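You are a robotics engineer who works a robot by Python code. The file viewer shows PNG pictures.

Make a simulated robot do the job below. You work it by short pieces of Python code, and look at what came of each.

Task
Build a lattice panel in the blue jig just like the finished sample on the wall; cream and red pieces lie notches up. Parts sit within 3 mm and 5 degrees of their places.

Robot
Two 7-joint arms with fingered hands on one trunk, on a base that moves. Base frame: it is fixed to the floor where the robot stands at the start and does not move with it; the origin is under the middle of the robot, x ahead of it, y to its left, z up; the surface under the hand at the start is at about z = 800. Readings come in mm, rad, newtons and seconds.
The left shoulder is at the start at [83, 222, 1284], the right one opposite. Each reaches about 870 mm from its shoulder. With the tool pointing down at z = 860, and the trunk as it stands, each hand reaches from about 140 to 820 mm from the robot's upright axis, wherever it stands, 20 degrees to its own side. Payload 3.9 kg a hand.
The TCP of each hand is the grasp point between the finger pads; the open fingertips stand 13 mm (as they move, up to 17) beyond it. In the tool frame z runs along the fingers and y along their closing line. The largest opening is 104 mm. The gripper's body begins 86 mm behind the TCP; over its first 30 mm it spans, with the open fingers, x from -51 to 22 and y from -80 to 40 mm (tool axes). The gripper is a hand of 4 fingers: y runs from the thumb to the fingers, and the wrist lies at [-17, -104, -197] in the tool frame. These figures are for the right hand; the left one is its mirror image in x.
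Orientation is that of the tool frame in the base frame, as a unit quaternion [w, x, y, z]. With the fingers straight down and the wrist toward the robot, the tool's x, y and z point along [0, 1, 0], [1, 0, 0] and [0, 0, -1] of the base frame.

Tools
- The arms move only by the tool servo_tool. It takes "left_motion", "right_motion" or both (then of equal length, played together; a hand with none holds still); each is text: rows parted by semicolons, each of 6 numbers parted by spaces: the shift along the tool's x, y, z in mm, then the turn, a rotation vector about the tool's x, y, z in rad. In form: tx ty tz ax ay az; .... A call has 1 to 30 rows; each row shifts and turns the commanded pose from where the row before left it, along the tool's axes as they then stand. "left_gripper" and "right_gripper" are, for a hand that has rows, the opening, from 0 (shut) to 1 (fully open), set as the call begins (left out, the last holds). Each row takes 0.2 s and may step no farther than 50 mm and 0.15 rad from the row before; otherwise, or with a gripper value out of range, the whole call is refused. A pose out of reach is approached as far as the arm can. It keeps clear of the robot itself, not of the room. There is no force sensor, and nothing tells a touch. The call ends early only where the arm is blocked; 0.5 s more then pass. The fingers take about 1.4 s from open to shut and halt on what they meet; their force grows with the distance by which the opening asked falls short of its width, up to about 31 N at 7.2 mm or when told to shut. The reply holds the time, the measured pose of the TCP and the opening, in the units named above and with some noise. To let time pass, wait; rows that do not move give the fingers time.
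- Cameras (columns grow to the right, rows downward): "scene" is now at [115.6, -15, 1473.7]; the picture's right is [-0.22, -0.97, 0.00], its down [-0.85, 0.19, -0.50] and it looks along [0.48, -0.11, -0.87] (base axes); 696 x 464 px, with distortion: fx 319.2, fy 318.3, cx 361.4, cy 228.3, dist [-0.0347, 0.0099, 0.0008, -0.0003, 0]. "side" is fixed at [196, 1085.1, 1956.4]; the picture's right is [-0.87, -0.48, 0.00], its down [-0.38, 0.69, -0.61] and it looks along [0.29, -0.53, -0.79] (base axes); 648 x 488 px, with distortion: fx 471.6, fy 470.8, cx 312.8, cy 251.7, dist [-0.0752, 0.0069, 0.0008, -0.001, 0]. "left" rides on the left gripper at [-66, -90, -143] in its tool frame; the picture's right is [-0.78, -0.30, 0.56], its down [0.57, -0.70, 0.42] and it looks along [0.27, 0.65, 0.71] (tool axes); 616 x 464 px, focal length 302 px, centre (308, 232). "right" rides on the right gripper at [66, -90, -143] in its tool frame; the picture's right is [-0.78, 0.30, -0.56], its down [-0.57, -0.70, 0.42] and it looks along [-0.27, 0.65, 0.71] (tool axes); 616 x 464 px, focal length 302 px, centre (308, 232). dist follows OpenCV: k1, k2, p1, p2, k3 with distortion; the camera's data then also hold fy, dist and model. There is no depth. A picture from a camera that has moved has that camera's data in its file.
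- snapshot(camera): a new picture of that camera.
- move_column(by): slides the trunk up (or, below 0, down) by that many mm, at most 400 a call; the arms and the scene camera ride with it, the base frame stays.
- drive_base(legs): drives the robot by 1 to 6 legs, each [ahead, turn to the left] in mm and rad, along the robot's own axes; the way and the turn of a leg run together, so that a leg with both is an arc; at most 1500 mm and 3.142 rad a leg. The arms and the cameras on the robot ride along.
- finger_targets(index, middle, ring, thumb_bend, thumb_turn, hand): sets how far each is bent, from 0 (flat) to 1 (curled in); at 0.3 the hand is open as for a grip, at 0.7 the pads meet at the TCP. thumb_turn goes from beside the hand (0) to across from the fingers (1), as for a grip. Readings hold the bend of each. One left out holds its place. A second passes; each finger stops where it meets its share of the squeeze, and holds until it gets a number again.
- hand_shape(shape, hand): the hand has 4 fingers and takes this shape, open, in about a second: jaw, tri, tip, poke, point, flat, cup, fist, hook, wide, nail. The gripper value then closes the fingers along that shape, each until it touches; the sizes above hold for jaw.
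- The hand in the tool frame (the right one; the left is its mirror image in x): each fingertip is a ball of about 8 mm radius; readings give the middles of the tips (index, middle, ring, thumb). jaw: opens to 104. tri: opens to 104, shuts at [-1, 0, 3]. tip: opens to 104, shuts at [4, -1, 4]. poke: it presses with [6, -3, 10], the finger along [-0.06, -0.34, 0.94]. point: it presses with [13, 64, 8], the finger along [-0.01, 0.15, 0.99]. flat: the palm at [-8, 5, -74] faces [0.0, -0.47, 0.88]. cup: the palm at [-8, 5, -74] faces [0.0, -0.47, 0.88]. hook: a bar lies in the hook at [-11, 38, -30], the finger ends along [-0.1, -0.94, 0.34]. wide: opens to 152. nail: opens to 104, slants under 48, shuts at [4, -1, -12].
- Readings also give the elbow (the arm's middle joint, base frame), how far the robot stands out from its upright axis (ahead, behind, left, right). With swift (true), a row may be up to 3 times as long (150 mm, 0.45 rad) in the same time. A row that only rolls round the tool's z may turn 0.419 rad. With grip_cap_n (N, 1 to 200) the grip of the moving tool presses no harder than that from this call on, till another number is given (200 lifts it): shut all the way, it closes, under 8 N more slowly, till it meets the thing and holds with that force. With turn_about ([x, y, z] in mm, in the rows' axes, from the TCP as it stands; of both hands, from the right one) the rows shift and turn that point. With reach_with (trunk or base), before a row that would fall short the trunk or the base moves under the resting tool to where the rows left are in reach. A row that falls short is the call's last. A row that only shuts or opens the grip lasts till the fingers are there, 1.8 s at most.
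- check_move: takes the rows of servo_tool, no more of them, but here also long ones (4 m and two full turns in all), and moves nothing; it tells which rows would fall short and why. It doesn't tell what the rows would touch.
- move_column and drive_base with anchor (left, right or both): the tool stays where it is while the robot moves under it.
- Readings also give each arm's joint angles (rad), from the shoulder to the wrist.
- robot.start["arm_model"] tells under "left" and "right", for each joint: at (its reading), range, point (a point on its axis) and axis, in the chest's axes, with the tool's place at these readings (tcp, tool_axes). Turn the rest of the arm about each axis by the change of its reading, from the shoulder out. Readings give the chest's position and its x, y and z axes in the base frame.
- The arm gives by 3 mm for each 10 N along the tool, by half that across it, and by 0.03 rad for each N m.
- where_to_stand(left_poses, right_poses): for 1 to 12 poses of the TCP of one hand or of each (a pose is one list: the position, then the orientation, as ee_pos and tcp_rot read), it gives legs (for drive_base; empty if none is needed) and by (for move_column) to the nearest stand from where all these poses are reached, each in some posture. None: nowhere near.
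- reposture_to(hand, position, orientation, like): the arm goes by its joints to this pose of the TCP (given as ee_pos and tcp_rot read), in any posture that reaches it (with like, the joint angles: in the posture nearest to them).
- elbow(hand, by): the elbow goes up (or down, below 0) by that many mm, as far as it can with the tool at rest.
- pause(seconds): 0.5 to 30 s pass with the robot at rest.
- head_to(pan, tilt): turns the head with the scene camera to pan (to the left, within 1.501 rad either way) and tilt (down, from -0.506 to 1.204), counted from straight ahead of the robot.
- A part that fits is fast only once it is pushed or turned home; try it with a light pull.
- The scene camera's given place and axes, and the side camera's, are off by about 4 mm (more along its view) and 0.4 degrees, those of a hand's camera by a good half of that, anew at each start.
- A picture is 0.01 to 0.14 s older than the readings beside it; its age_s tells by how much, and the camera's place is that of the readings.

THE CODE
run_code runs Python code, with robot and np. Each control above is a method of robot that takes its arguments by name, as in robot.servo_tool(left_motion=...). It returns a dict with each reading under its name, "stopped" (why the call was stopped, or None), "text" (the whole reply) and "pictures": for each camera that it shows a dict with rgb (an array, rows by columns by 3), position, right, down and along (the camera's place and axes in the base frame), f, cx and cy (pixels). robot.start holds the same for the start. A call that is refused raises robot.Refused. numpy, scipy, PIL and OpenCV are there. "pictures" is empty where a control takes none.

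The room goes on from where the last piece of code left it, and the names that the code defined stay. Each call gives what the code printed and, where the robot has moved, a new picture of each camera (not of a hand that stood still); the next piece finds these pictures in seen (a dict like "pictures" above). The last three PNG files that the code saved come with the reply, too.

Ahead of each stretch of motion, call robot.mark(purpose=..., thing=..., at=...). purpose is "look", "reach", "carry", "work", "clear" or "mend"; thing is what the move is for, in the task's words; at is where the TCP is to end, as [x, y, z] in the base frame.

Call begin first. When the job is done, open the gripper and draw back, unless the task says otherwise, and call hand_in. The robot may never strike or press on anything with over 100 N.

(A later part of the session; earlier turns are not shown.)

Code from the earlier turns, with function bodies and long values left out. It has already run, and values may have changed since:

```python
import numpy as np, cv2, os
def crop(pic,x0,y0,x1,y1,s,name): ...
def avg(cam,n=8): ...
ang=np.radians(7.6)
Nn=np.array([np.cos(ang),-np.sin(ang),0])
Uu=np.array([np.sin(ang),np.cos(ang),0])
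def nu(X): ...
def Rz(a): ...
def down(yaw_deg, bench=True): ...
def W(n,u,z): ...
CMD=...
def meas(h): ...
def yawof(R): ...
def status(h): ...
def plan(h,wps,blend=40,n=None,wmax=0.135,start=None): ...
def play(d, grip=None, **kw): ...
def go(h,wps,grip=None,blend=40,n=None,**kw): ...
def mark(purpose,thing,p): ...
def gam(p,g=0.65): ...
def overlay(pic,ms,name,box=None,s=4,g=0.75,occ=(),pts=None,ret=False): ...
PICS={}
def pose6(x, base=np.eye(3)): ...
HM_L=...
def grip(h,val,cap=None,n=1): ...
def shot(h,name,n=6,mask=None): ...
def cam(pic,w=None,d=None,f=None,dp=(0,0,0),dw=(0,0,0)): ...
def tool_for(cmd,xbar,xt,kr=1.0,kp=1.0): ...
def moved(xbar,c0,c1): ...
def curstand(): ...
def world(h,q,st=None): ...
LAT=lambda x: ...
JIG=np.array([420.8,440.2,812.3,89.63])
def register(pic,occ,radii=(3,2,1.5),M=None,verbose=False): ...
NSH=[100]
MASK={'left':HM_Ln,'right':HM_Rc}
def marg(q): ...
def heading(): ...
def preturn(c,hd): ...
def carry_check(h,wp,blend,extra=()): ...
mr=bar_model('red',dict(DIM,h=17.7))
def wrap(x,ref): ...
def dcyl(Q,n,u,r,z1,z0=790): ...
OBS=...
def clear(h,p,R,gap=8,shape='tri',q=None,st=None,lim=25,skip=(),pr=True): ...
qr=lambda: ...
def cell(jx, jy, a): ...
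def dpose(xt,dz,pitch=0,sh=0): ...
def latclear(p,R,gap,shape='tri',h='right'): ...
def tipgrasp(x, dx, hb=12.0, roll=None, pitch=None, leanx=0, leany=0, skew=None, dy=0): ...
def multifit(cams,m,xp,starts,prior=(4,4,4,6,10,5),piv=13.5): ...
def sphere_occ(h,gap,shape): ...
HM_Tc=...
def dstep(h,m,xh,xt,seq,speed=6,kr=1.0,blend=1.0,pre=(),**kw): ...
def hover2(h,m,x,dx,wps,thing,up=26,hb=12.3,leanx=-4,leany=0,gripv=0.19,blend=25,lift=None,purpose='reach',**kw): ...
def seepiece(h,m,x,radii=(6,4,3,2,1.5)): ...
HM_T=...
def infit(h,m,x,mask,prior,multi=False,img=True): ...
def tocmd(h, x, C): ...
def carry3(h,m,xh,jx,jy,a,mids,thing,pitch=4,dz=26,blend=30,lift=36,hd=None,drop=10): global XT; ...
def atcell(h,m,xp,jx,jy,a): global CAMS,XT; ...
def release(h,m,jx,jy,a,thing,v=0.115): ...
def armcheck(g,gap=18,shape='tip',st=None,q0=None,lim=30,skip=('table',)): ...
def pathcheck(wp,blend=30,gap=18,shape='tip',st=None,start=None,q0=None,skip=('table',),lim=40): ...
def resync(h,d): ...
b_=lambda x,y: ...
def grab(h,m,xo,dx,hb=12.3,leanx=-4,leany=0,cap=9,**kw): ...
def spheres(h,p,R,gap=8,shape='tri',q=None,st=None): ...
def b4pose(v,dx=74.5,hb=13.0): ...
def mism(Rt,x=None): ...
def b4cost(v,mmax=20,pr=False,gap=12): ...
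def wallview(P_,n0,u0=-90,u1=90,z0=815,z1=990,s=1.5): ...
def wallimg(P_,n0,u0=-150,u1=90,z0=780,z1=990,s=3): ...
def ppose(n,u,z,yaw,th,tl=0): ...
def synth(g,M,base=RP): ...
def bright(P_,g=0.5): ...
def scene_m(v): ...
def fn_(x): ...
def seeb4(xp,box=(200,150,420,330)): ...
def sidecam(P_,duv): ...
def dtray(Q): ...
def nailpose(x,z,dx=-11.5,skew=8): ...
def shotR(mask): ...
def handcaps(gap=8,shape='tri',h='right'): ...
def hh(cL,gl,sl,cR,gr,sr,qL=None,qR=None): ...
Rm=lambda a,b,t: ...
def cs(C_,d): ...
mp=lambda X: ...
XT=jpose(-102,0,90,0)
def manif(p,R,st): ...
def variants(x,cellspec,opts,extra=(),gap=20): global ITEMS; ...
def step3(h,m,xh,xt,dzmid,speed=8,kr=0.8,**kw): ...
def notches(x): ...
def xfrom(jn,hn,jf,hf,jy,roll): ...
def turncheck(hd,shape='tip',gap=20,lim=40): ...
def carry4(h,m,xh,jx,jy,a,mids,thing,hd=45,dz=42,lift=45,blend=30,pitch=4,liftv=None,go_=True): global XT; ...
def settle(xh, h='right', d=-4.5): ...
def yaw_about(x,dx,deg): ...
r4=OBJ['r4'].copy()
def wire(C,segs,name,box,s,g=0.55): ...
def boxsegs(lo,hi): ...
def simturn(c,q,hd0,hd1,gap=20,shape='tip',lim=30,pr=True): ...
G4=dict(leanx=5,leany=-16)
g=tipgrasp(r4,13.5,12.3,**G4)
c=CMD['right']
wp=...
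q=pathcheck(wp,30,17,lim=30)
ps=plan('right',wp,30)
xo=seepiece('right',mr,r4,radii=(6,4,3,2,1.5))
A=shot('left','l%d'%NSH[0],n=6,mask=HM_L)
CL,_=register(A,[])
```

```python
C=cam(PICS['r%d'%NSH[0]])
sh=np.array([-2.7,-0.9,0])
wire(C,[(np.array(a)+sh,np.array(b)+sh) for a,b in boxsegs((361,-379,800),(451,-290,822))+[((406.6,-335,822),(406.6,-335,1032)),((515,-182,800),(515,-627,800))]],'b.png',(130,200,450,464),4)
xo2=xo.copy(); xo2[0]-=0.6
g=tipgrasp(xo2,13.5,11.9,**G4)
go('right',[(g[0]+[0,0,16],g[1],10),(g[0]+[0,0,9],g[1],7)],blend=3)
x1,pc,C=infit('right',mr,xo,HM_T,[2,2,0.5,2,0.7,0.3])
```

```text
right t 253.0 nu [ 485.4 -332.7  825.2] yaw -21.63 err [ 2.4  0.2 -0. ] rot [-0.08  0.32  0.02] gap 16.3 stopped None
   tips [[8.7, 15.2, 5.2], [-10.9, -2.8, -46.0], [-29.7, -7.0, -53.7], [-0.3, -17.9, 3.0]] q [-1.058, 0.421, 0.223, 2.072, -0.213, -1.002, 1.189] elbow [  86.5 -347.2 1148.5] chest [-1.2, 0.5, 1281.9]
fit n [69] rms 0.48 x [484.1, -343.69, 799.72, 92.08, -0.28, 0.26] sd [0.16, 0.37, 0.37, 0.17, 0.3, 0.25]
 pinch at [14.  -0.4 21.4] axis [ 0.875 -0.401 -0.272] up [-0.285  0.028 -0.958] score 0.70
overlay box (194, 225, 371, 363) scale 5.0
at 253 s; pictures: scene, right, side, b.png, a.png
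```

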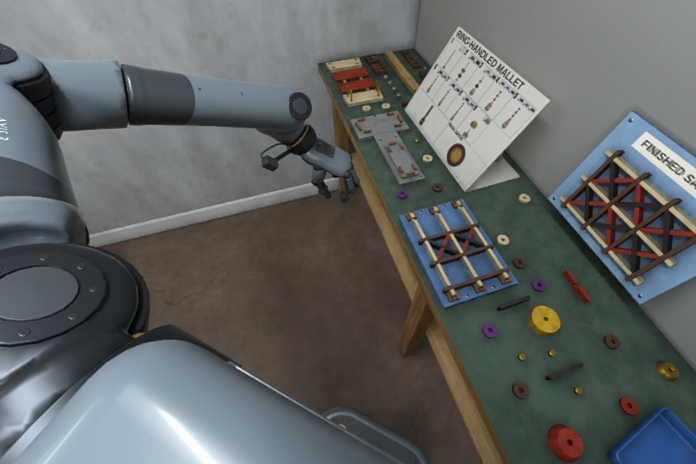

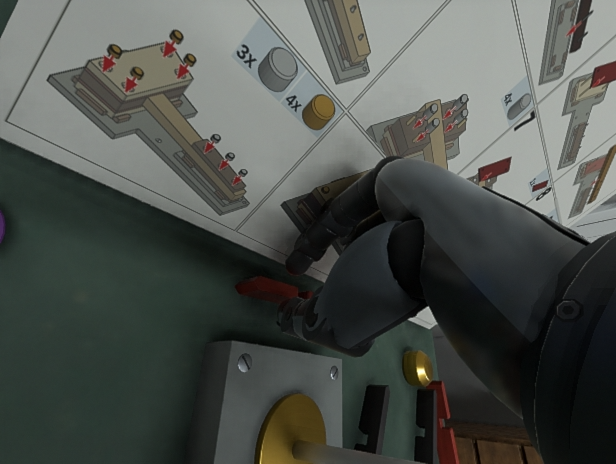

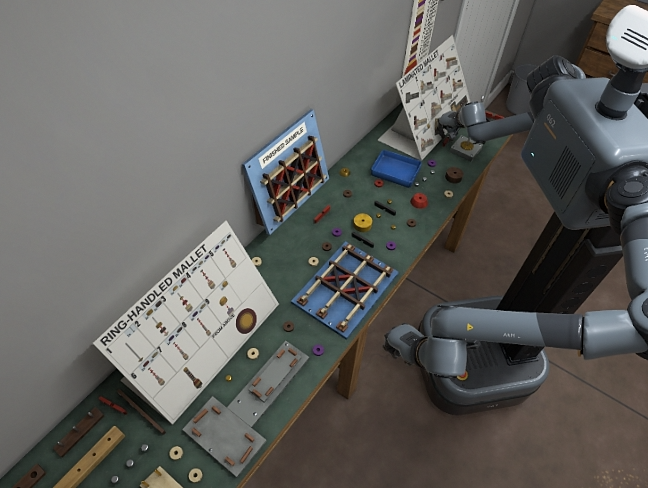

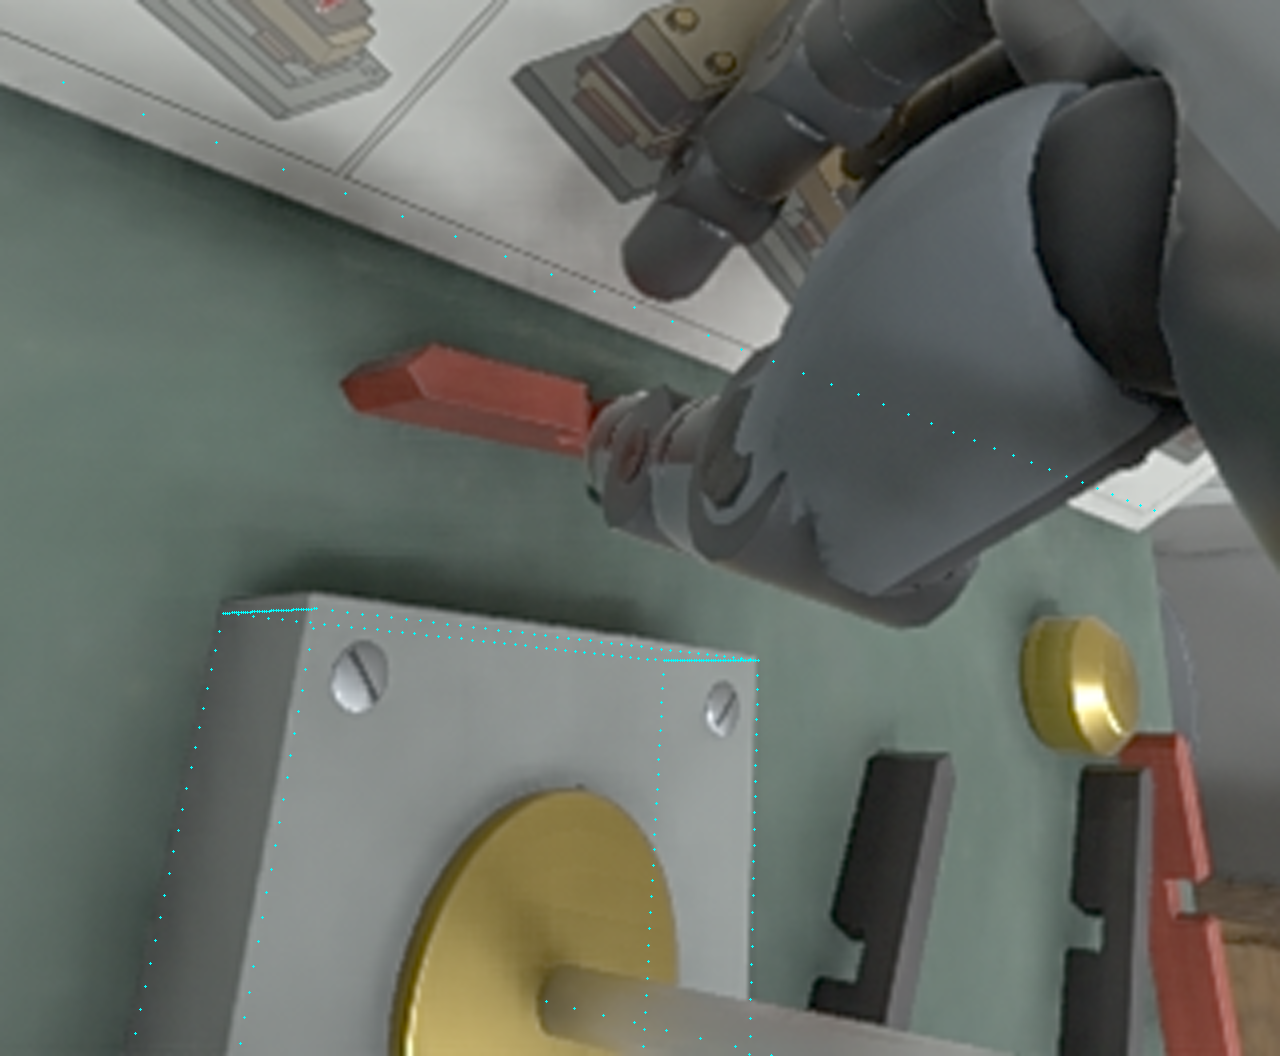

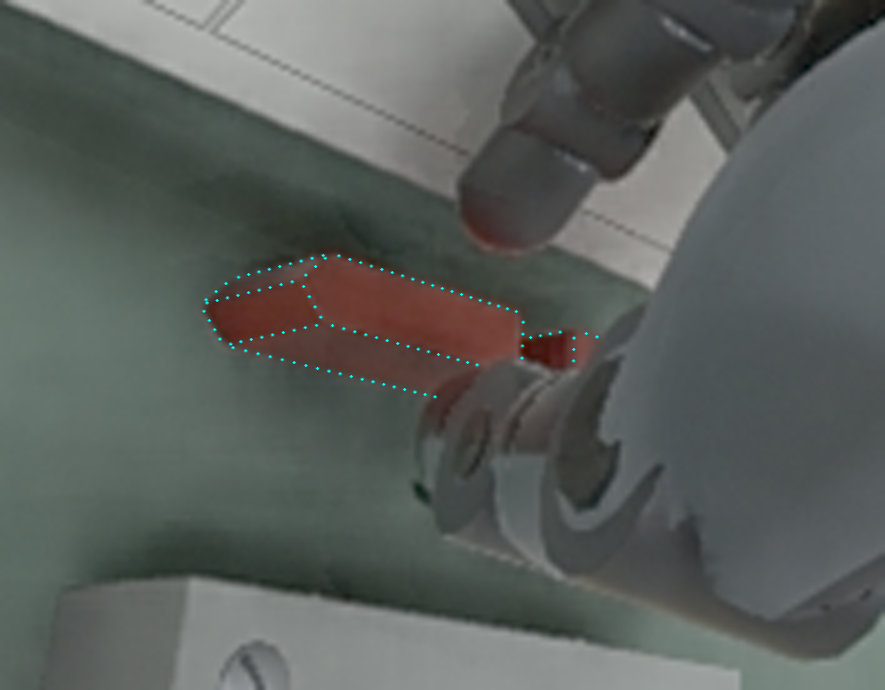

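```python
c=CMD['right']; go('right',[(c[0]-[0,0,9.0],c[1],5)])
x1,pc,C=infit('right',mr,x1,HM_T,[2,2,0.5,2,0.7,0.3],img=False)
assert abs(pc[1])<2.2 and 11.5<pc[0]<16 and 10.5<pc[2]<14.2 and abs(x1[4])<3
grip('right',0,9,n=2); x1[4]=x1[5]=0
x2,pc,C=infit('right',mr,x1,HM_Tc,[2,2,0.7,4,4,1.5],multi=True); xh=tocmd('right',x2,C)
```

```text
right t 253.9 nu [ 483.1 -332.8  818.8] yaw -21.65 err [0.1 0.1 2.6] rot [-0.21  0.1  -0.  ] gap 15.9 stopped None
   tips [[7.9, 12.7, 3.8], [-10.9, -2.8, -46.0], [-29.7, -7.0, -53.7], [-0.3, -17.9, 3.0]] q [-1.047, 0.412, 0.213, 2.046, -0.234, -0.986, 1.199] elbow [  89.8 -343.7 1140.5] chest [-1.0, 0.8, 1281.8]
fit n [70] rms 0.52 x [484.82, -343.98, 798.81, 92.08, -0.04, 0.2] sd [0.17, 0.38, 0.37, 0.17, 0.3, 0.25]
 pinch at [14.   1.4 14.1] axis [ 0.873 -0.403 -0.274] up [-0.284  0.036 -0.958] score 0.70
right t 255.2 nu [ 484.3 -332.6  817.8] yaw -21.63 err [1.3 0.4 1.6] rot [-0.13  0.42  0.01] gap 6.4 stopped None
   tips [[7.3, 8.0, 4.3], [-11.1, -3.4, -49.8], [-30.5, -7.1, -56.9], [-1.2, -9.5, 1.9]] q [-1.042, 0.414, 0.211, 2.044, -0.23, -0.99, 1.197] elbow [  90.  -344.1 1142.4] chest [-0.5, 0.6, 1281.8]
   [ 0.65 39.16] [ 484.95 -346.32  800.1    95.42   10.16   -0.69]
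   [ 0.65 38.79] [ 484.98 -346.35  799.92   95.41   10.13   -0.83]
   [ 0.65 38.46] [ 484.89 -346.24  800.16   95.4    10.24   -0.73]
fit n [43] rms 0.40 x [484.8, -345.86, 800.61, 95.51, 10.14, -0.7] sd [0.28, 0.55, 0.44, 0.31, 0.46, 0.53]
 pinch at [16.2  1.6 11.9] axis [ 0.844 -0.455 -0.283] up [-0.215  0.196 -0.957] score 0.66
overlay box (207, 220, 381, 358) scale 5.0
at 255 s; pictures: scene, right, side, a.png
```

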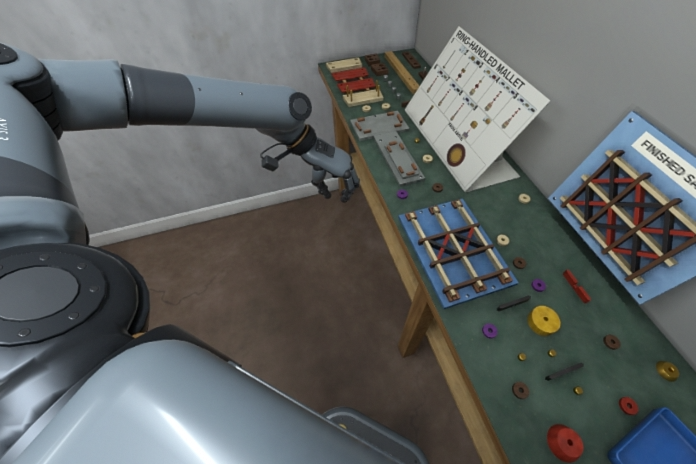

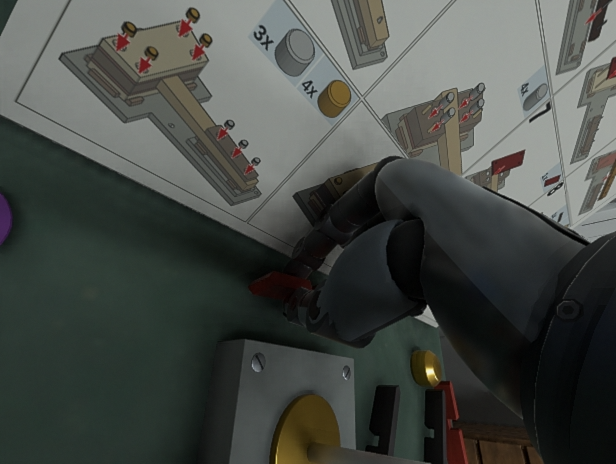

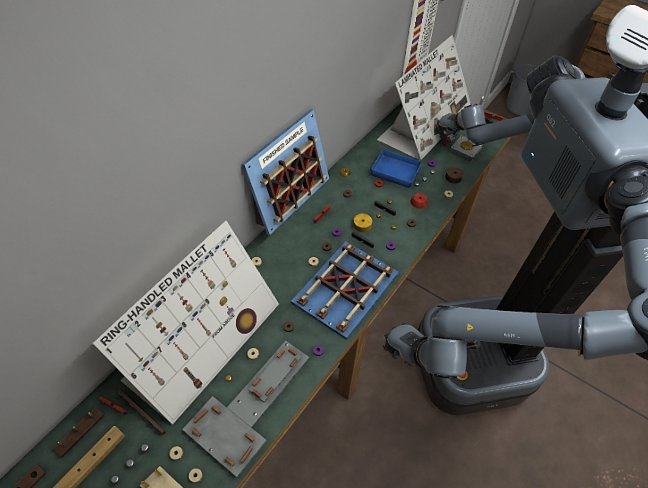

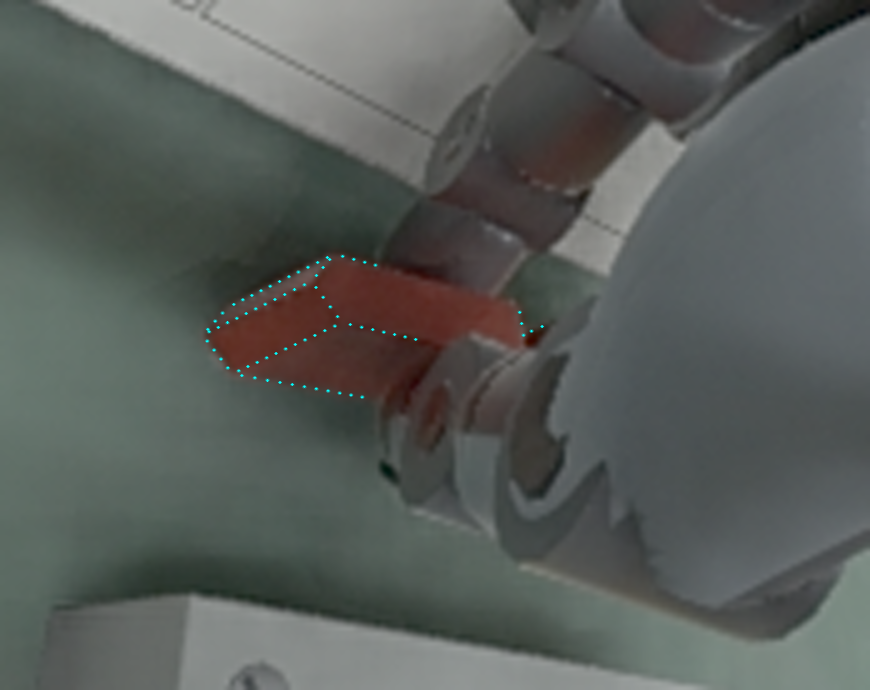

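```python
def carry5(h,m,xh,jx,jy,a,mids,thing,dz=28,lift=(0,0,40),blend=30,pitch=4,go_=True):
    global XT
    xt=dpose(cell(jx,jy,a),dz,pitch,-np.sign(pitch)); c0=CMD[h]; hov=tool_for(c0,xh,xt)
    wp=[(c0[0]+W(*lift),c0[1],15)]+list(mids)+[(hov[0]+[0,0,14],hov[1],40),(hov[0],hov[1],15)]
    print('hover',nu(hov[0]),round(yawof(hov[1]))); pathcheck(wp,blend,4)
    worst={}
    for c in plan(h,wp,blend)[1:]:
        p,R=pose6(moved(xh,c0,c)); X=np.array([p+R@[s,0,z] for s in np.linspace(-38,38,9) for z in(4,14)]); Q=np.c_[X@Nn,X@Uu,X[:,2]]
        for k,f in OBS.items():
            if k!='table': worst[k]=min(worst.get(k,999),round(float(f(Q).min()-5),1))
    print(' piece',{k:v for k,v in worst.items() if v<30})
    assert carry_check(h,wp,blend,[(hov[0]-[0,0,20],hov[1])])
    if not go_: return
    mark('carry',thing,hov[0]-[0,0,dz-7])
    go(h,wp,blend=blend)
    return atcell(h,m,wrap(moved(xh,c0,CMD[h]),xt),jx,jy,a)
c=CMD['right']; xs_=settle(xh,d=-2.5)
hv=tool_for(c,xs_,dpose(cell(-68,-34,45),28,4,-1))
mids=[(W(483,-230,875),c[1]),(W(495,120,882),Rm(c[1],hv[1],0.55))]
xh=carry5('right',mr,xs_,-68,-34,45,mids,'red piece',lift=(0,5,42))
```

```text
cell -68 -34 diag 85.51 vs nominal [-0.23 -0.48 -0.55]
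cell -68 -34 diag 85.51 vs nominal [-0.23 -0.48 -0.55]
hover [443.1 379.5 855.5] 20
21 rows; end q [ 0.44 -0.04 -0.8   1.17 -0.63 -1.54  1.3 ] e 0.2 {'signL': (18.6, 'index', [483.0, -332.0, 824.0]), 'gusset': (28.4, 'index', [483.0, -332.0, 824.0]), 'rod': (16.7, 'palm', [483.0, -332.0, 824.0]), 'rodplate': (9.5, 'thumb', [483.0, -332.0, 824.0]), 'tray': (32.2, 'index', [486.0, -145.0, 877.0]), 'foot': (19.1, 'index', [483.0, -332.0, 824.0]), 'roddisk': (25.4, 'thumb', [483.0, -332.0, 824.0])}
 piece {'rodplate': 26.2, 'tray': 28.5}
22 every row is in reach
right t 259.9 nu [442.1 381.2 855.1] yaw 19.54 err [-1.   1.8 -0.4] rot [ 0.1   0.37 -0.13] gap 6.3 stopped None
   tips [[7.3, 8.0, 4.3], [-11.0, -2.0, -57.3], [-30.1, -5.2, -64.6], [-0.1, -9.7, 1.9]] q [0.457, -0.024, -0.819, 1.176, -0.59, -1.553, 1.312] elbow [ 279.6   26.3 1028.6] chest [-1.6, 0.3, 1282.0]
 reg right [-0.5  0.1 -0.6] [0.05 0.09 0.12]
 reg left [-0.7  0.   2.1] [ 0.01 -0.01 -0.  ]
   [ 0.77 63.51] [453.32 372.76 839.57 132.55  -0.43   4.21]
   [ 0.76 63.57] [453.2  372.76 839.88 132.56  -0.32   4.59]
   [ 0.76 63.14] [453.66 372.54 839.41 132.47  -0.28   4.44]
fit n [54, 19] rms 0.55 x [453.6, 372.64, 839.22, 132.49, -0.34, 4.1] sd [0.58, 0.28, 0.52, 0.25, 0.35, 0.42]
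 in tool [-5.9  4.1 19.3] axis [ 0.878 -0.391 -0.276] up [-0.215  0.192 -0.958] pinch at [15.1  2.2 12.2] score 0.76
 reg right [-0.5  0.1 -0.6] [0.05 0.09 0.12]
 reg left [-0.7  0.   2.1] [ 0.01 -0.01 -0.  ]
0 [ -0.81 -67.24   0.12]
1 [-0.59  0.15  0.07]
2 [-0.2  68.13  0.06]
3 [34.05  0.31 89.91]
4 [-34.26  -0.31  90.25]
8 [-103.32    0.23   90.4 ]
cell -68 -34 diag 84.99 vs nominal [-0.33 -0.56 -0.51]
 reg right [-0.4 -0.  -0.3] [0.06 0.19 0.16]
 reg left [-0.7 -0.   2.1] [-0.01  0.    0.  ]
fit n [54, 19] rms 0.56 x [453.73, 372.51, 839.14, 132.47, -0.19, 4.17] sd [0.58, 0.28, 0.53, 0.25, 0.35, 0.43]
 in tool [-5.8  4.1 19.7] axis [ 0.879 -0.391 -0.275] up [-0.213  0.194 -0.958] pinch at [15.1  2.3 12.6] score 0.76
overlay box (211, 232, 387, 348) scale 5.0
overlay box (281, 23, 362, 141) scale 7.0
  tip +1: out 0.86 side -1.73 height 23.8;  tip -1: out -1.11 side 0.66 height 29.9;  roll -0.2
at 260 s; pictures: scene, right, side, a.png, b.png
```

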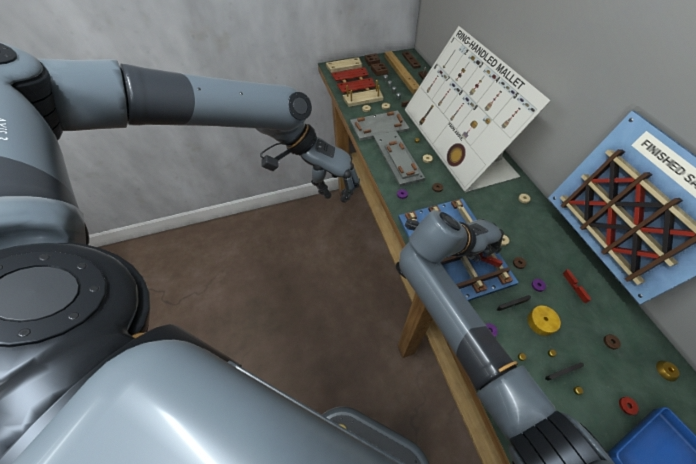

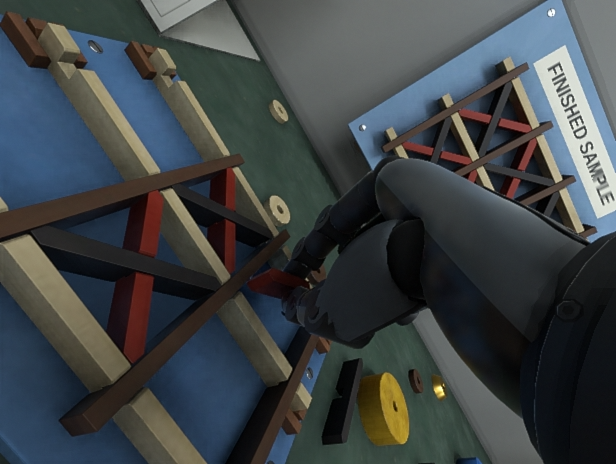

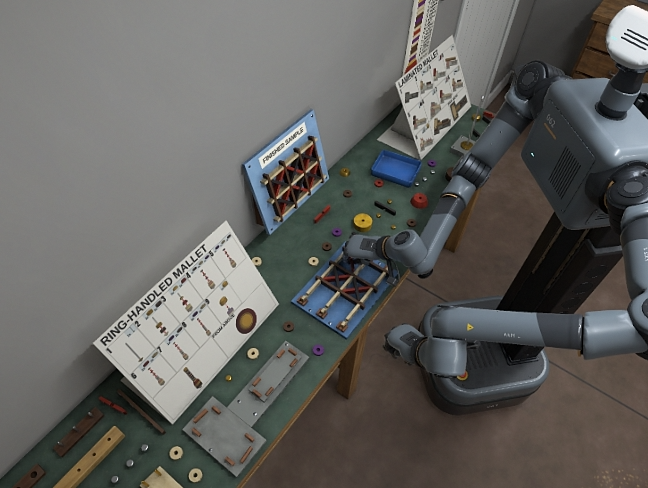

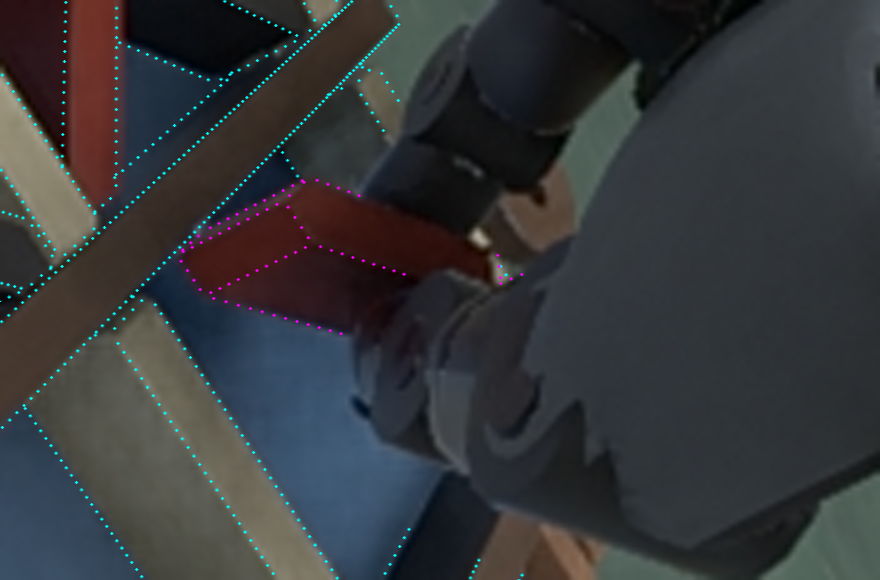

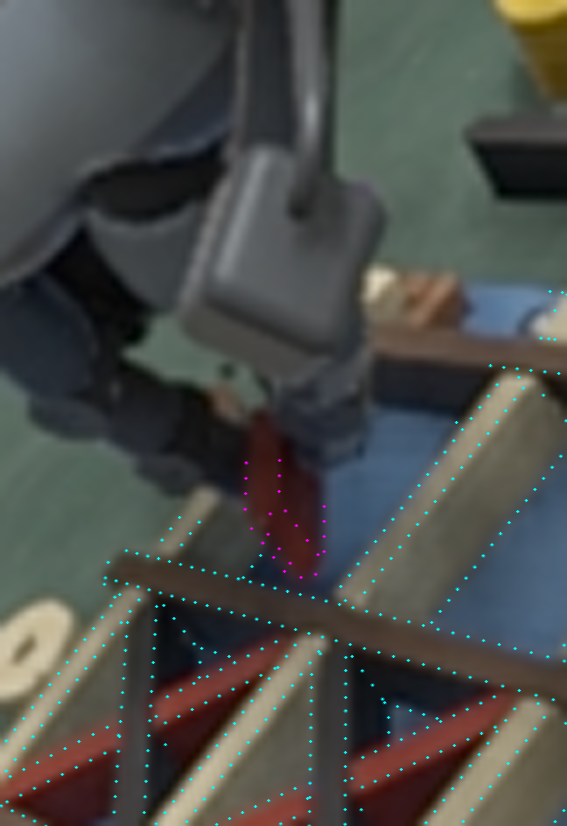

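```python
xh=dstep('right',mr,xh,XT,[(23.5,4,-1.1),(18.8,4,-1.1)],speed=5)
```

```text
right t 260.7 nu [443.4 376.7 848. ] yaw 21.18 err [-0.7 -0.5  0.5] rot [ 0.09  0.25 -0.12] gap 6.3 stopped None
   tips [[7.3, 8.0, 4.3], [-11.0, -2.0, -57.3], [-30.1, -5.2, -64.6], [-0.1, -9.7, 1.9]] q [0.438, -0.005, -0.827, 1.19, -0.592, -1.524, 1.306] elbow [ 283.    17.9 1025.2] chest [-0.6, 1.5, 1281.3]
 reg right [ 0.  -0.3  0.1] [0.08 0.15 0.22]
 reg left [-0.6  0.1  1.9] [-0.  0.  0.]
fit n [53, 16] rms 0.74 x [455.44, 369.78, 830.99, 134.26, 0.09, 3.12] sd [0.61, 0.31, 0.51, 0.29, 0.38, 0.42]
 in tool [-5.2  4.4 20.5] axis [ 0.872 -0.392 -0.291] up [-0.226  0.204 -0.952] pinch at [15.1  2.8 13.2] score 0.67
overlay box (211, 232, 385, 348) scale 5.0
overlay box (284, 26, 366, 142) scale 7.0
  tip +1: out -2.22 side 0.23 height 16.4;  tip -1: out 2.10 side 0.02 height 21.0;  roll 0.1
at 261 s; pictures: scene, right, side, a.png, b.png
```

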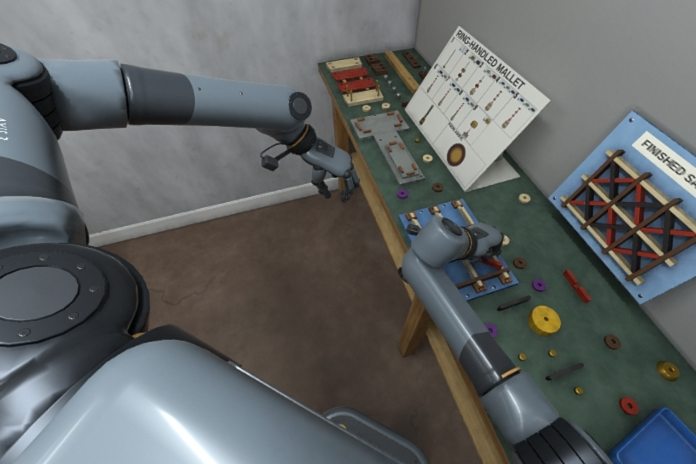

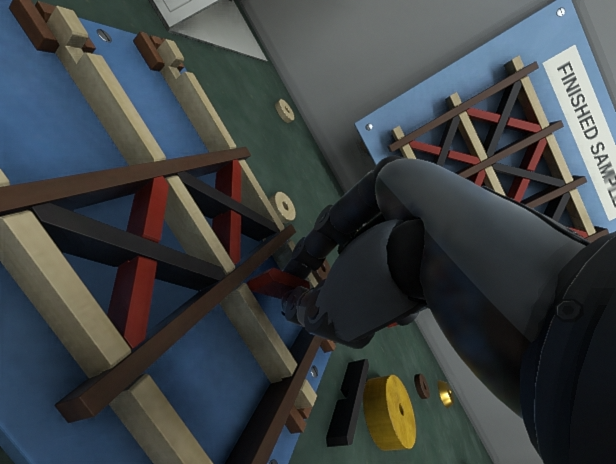

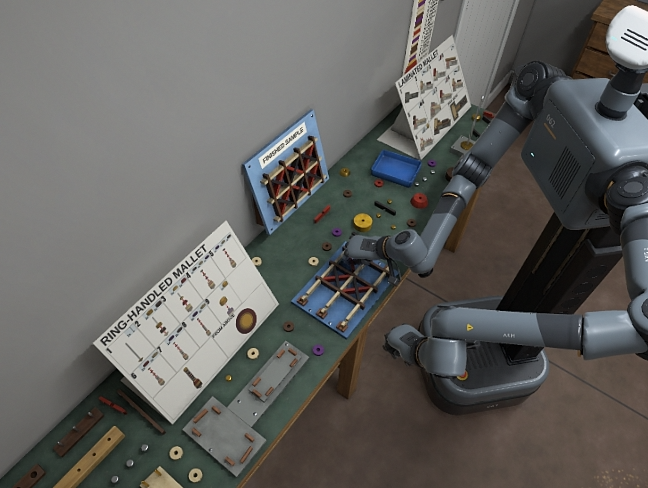

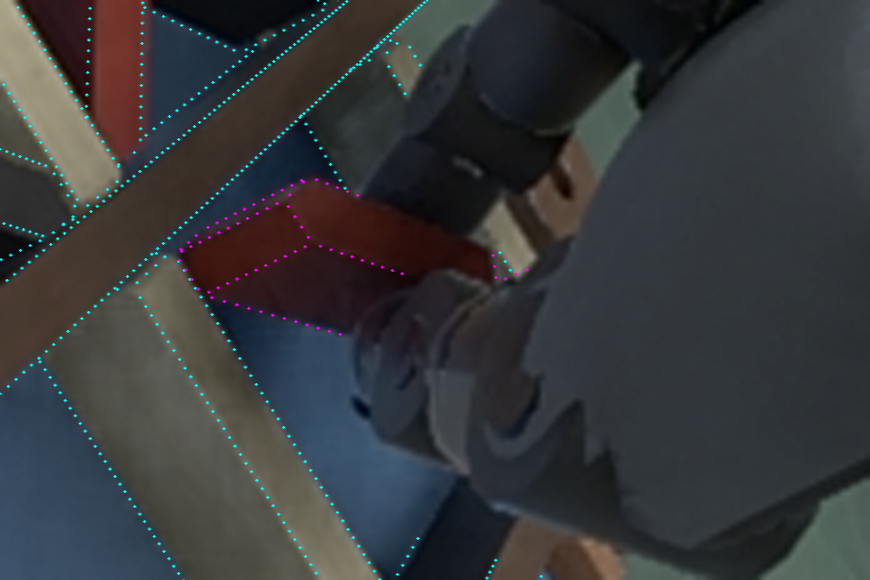

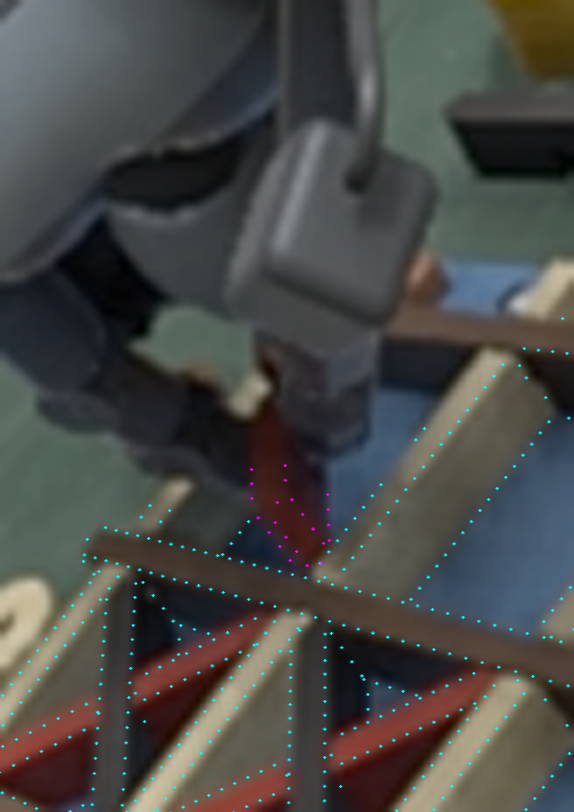

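```python
xq=xh.copy(); xq[5]=3.6
xh=dstep('right',mr,xq,XT,[(18.2,3.8,0.4)],speed=1.5)
Sc=avg('scene',10); crop(gam(Sc,0.6),455,225,525,285,16,'c.png')
```

```text
right t 261.3 nu [442.4 379.3 846.4] yaw 21.18 err [ 0.1  0.1 -0.5] rot [0.19 0.45 0.02] gap 6.3 stopped None
   tips [[7.3, 8.0, 4.3], [-11.0, -2.0, -57.3], [-30.1, -5.2, -64.6], [-0.1, -9.7, 1.9]] q [0.443, -0.012, -0.829, 1.18, -0.592, -1.524, 1.309] elbow [ 280.7   20.6 1025.6] chest [-0.5, 1.2, 1281.3]
 reg right [ 0.4 -0.6  0.9] [0.02 0.16 0.04]
 reg left [-0.6  0.1  2. ] [-0.  0.  0.]
fit n [51, 16] rms 0.61 x [455.02, 371.47, 830.69, 134.19, 0.14, 3.76] sd [0.58, 0.3, 0.47, 0.31, 0.38, 0.4]
 in tool [-6.   4.3 20.7] axis [ 0.877 -0.391 -0.279] up [-0.214  0.202 -0.956] pinch at [15.7  2.5 13.4] score 0.70
overlay box (210, 232, 386, 347) scale 5.0
overlay box (284, 27, 365, 144) scale 7.0
  tip +1: out -0.74 side -0.69 height 15.6;  tip -1: out 0.56 side -0.79 height 21.1;  roll 0.1
at 261 s; pictures: scene, side, a.png, b.png, c.png
```

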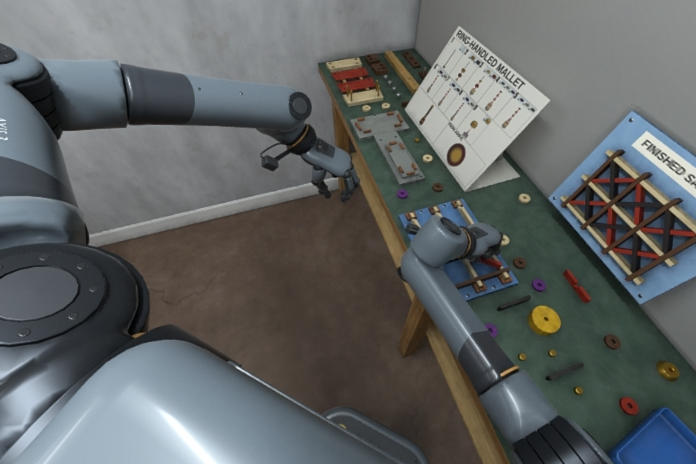

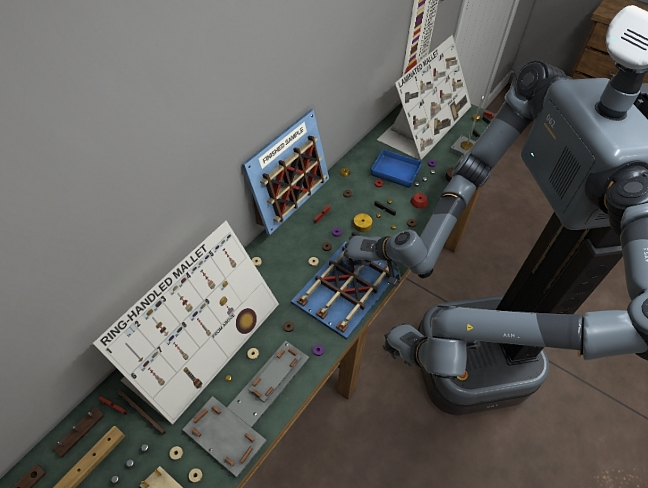

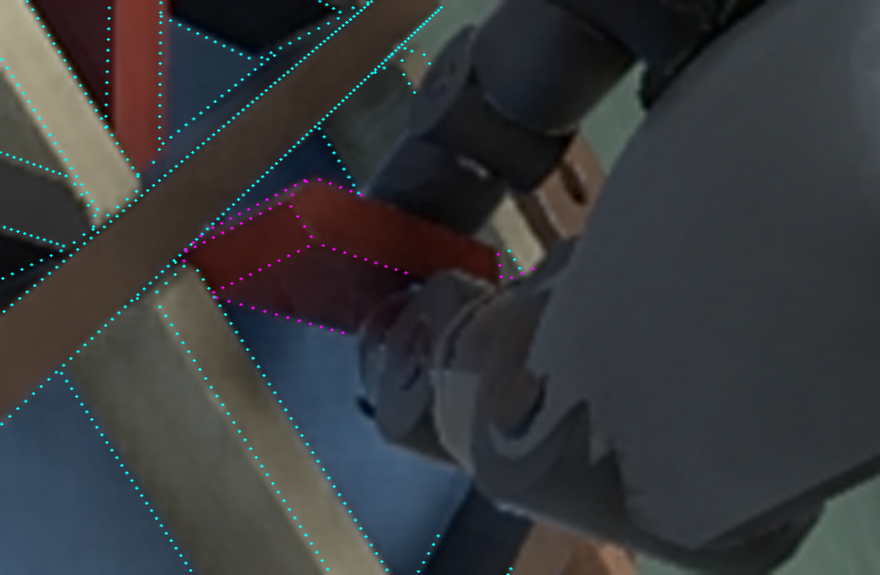

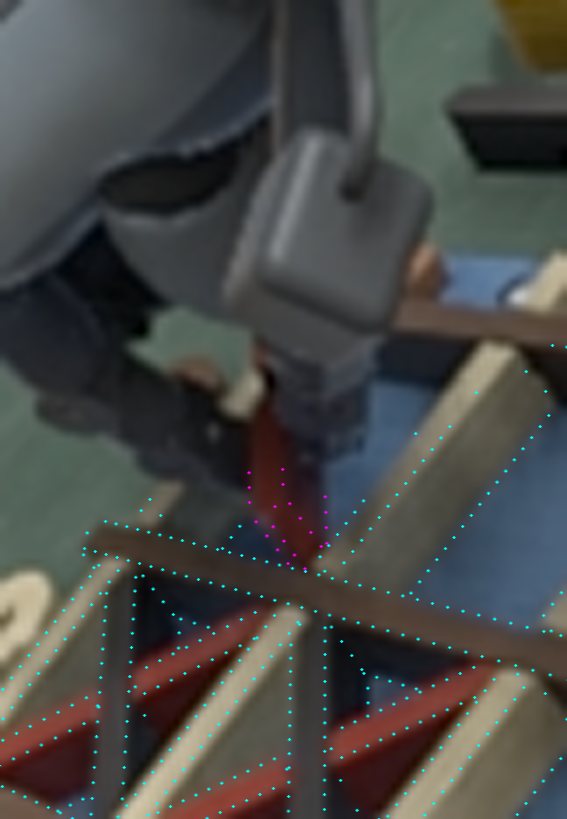

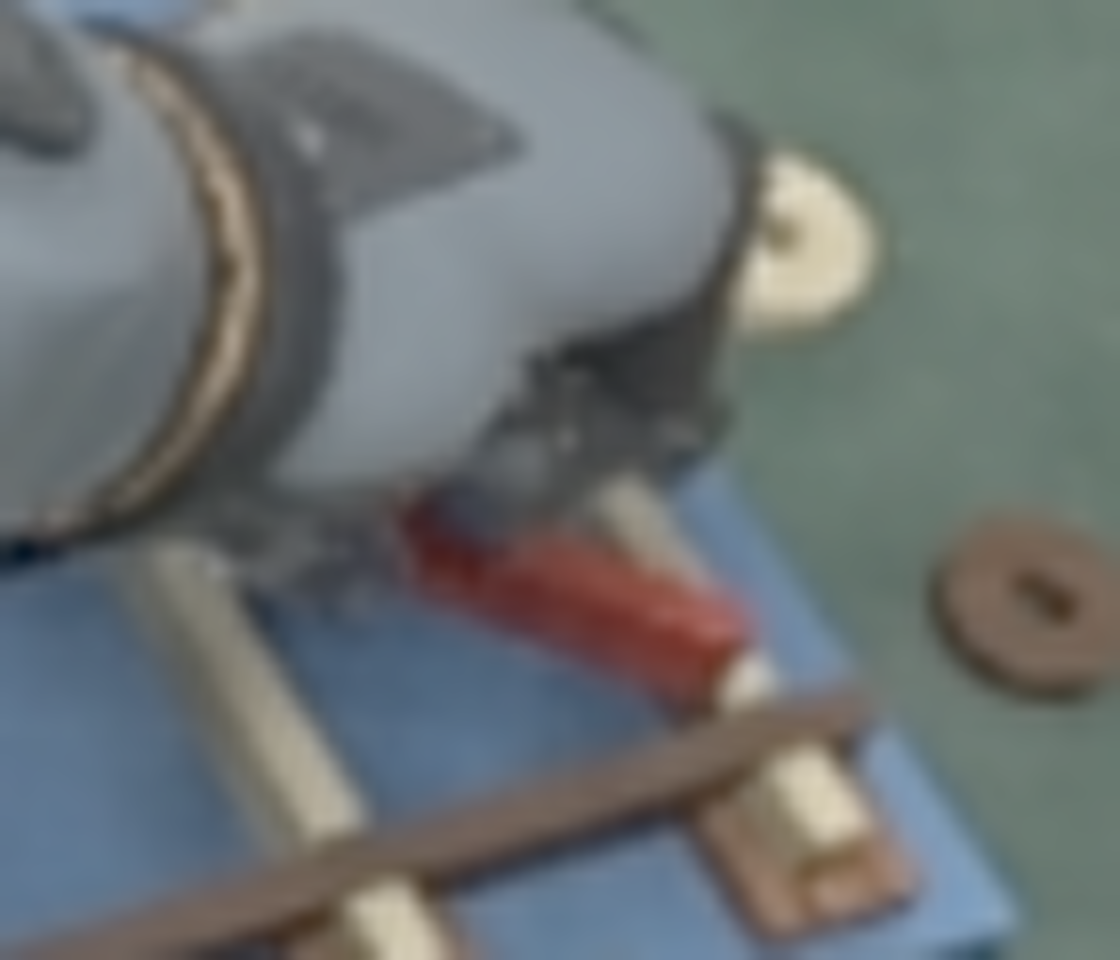

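```python
xh=dstep('right',mr,xh,XT,[(18.0,3.8,0.4),(14.5,0,0.4),(9.5,0,0.1)],speed=3)
print(latclear(*CMD['right'],2,'tip'),latclear(*CMD['right'],11,'tip'))
Sc=avg('scene',10); crop(gam(Sc,0.6),455,225,525,285,16,'c.png')
```

```text
right t 262.3 nu [444.3 377.7 839.1] yaw 20.35 err [ 2.3 -0.8  0.2] rot [0.22 0.11 0.03] gap 6.6 stopped None
   tips [[7.3, 8.0, 4.3], [-11.0, -2.0, -57.3], [-30.1, -5.2, -64.6], [-0.1, -9.7, 1.9]] q [0.443, 0.038, -0.862, 1.222, -0.518, -1.506, 1.361] elbow [ 292.1   11.8 1028.6] chest [0.1, 0.8, 1280.8]
 reg right [ 0.2 -1.2  0.5] [0.1  0.21 0.14]
 reg left [-0.4 -0.2  2. ] [-0.  0. -0.]
fit n [27, 11] rms 0.65 x [454.44, 370.94, 821.51, 132.69, -2.76, -3.13] sd [0.82, 0.39, 0.63, 0.34, 0.8, 0.73]
 in tool [-5.1  4.5 21.2] axis [ 0.87  -0.361 -0.335] up [-0.286  0.183 -0.941] pinch at [15.9  2.8 13.3] score 0.48
overlay box (213, 231, 383, 349) scale 5.0
overlay box (286, 33, 369, 146) scale 7.0
  tip +1: out -0.70 side -1.00 height 11.5;  tip -1: out 0.55 side 1.08 height 6.9;  roll -2.8
{'index': 7.2, 'middle': 37.5, 'thumb': 1.1} {'index': 6.1, 'middle': 37.5, 'thumb': -2.9}
at 262 s; pictures: scene, right, side, a.png, b.png, c.png
```

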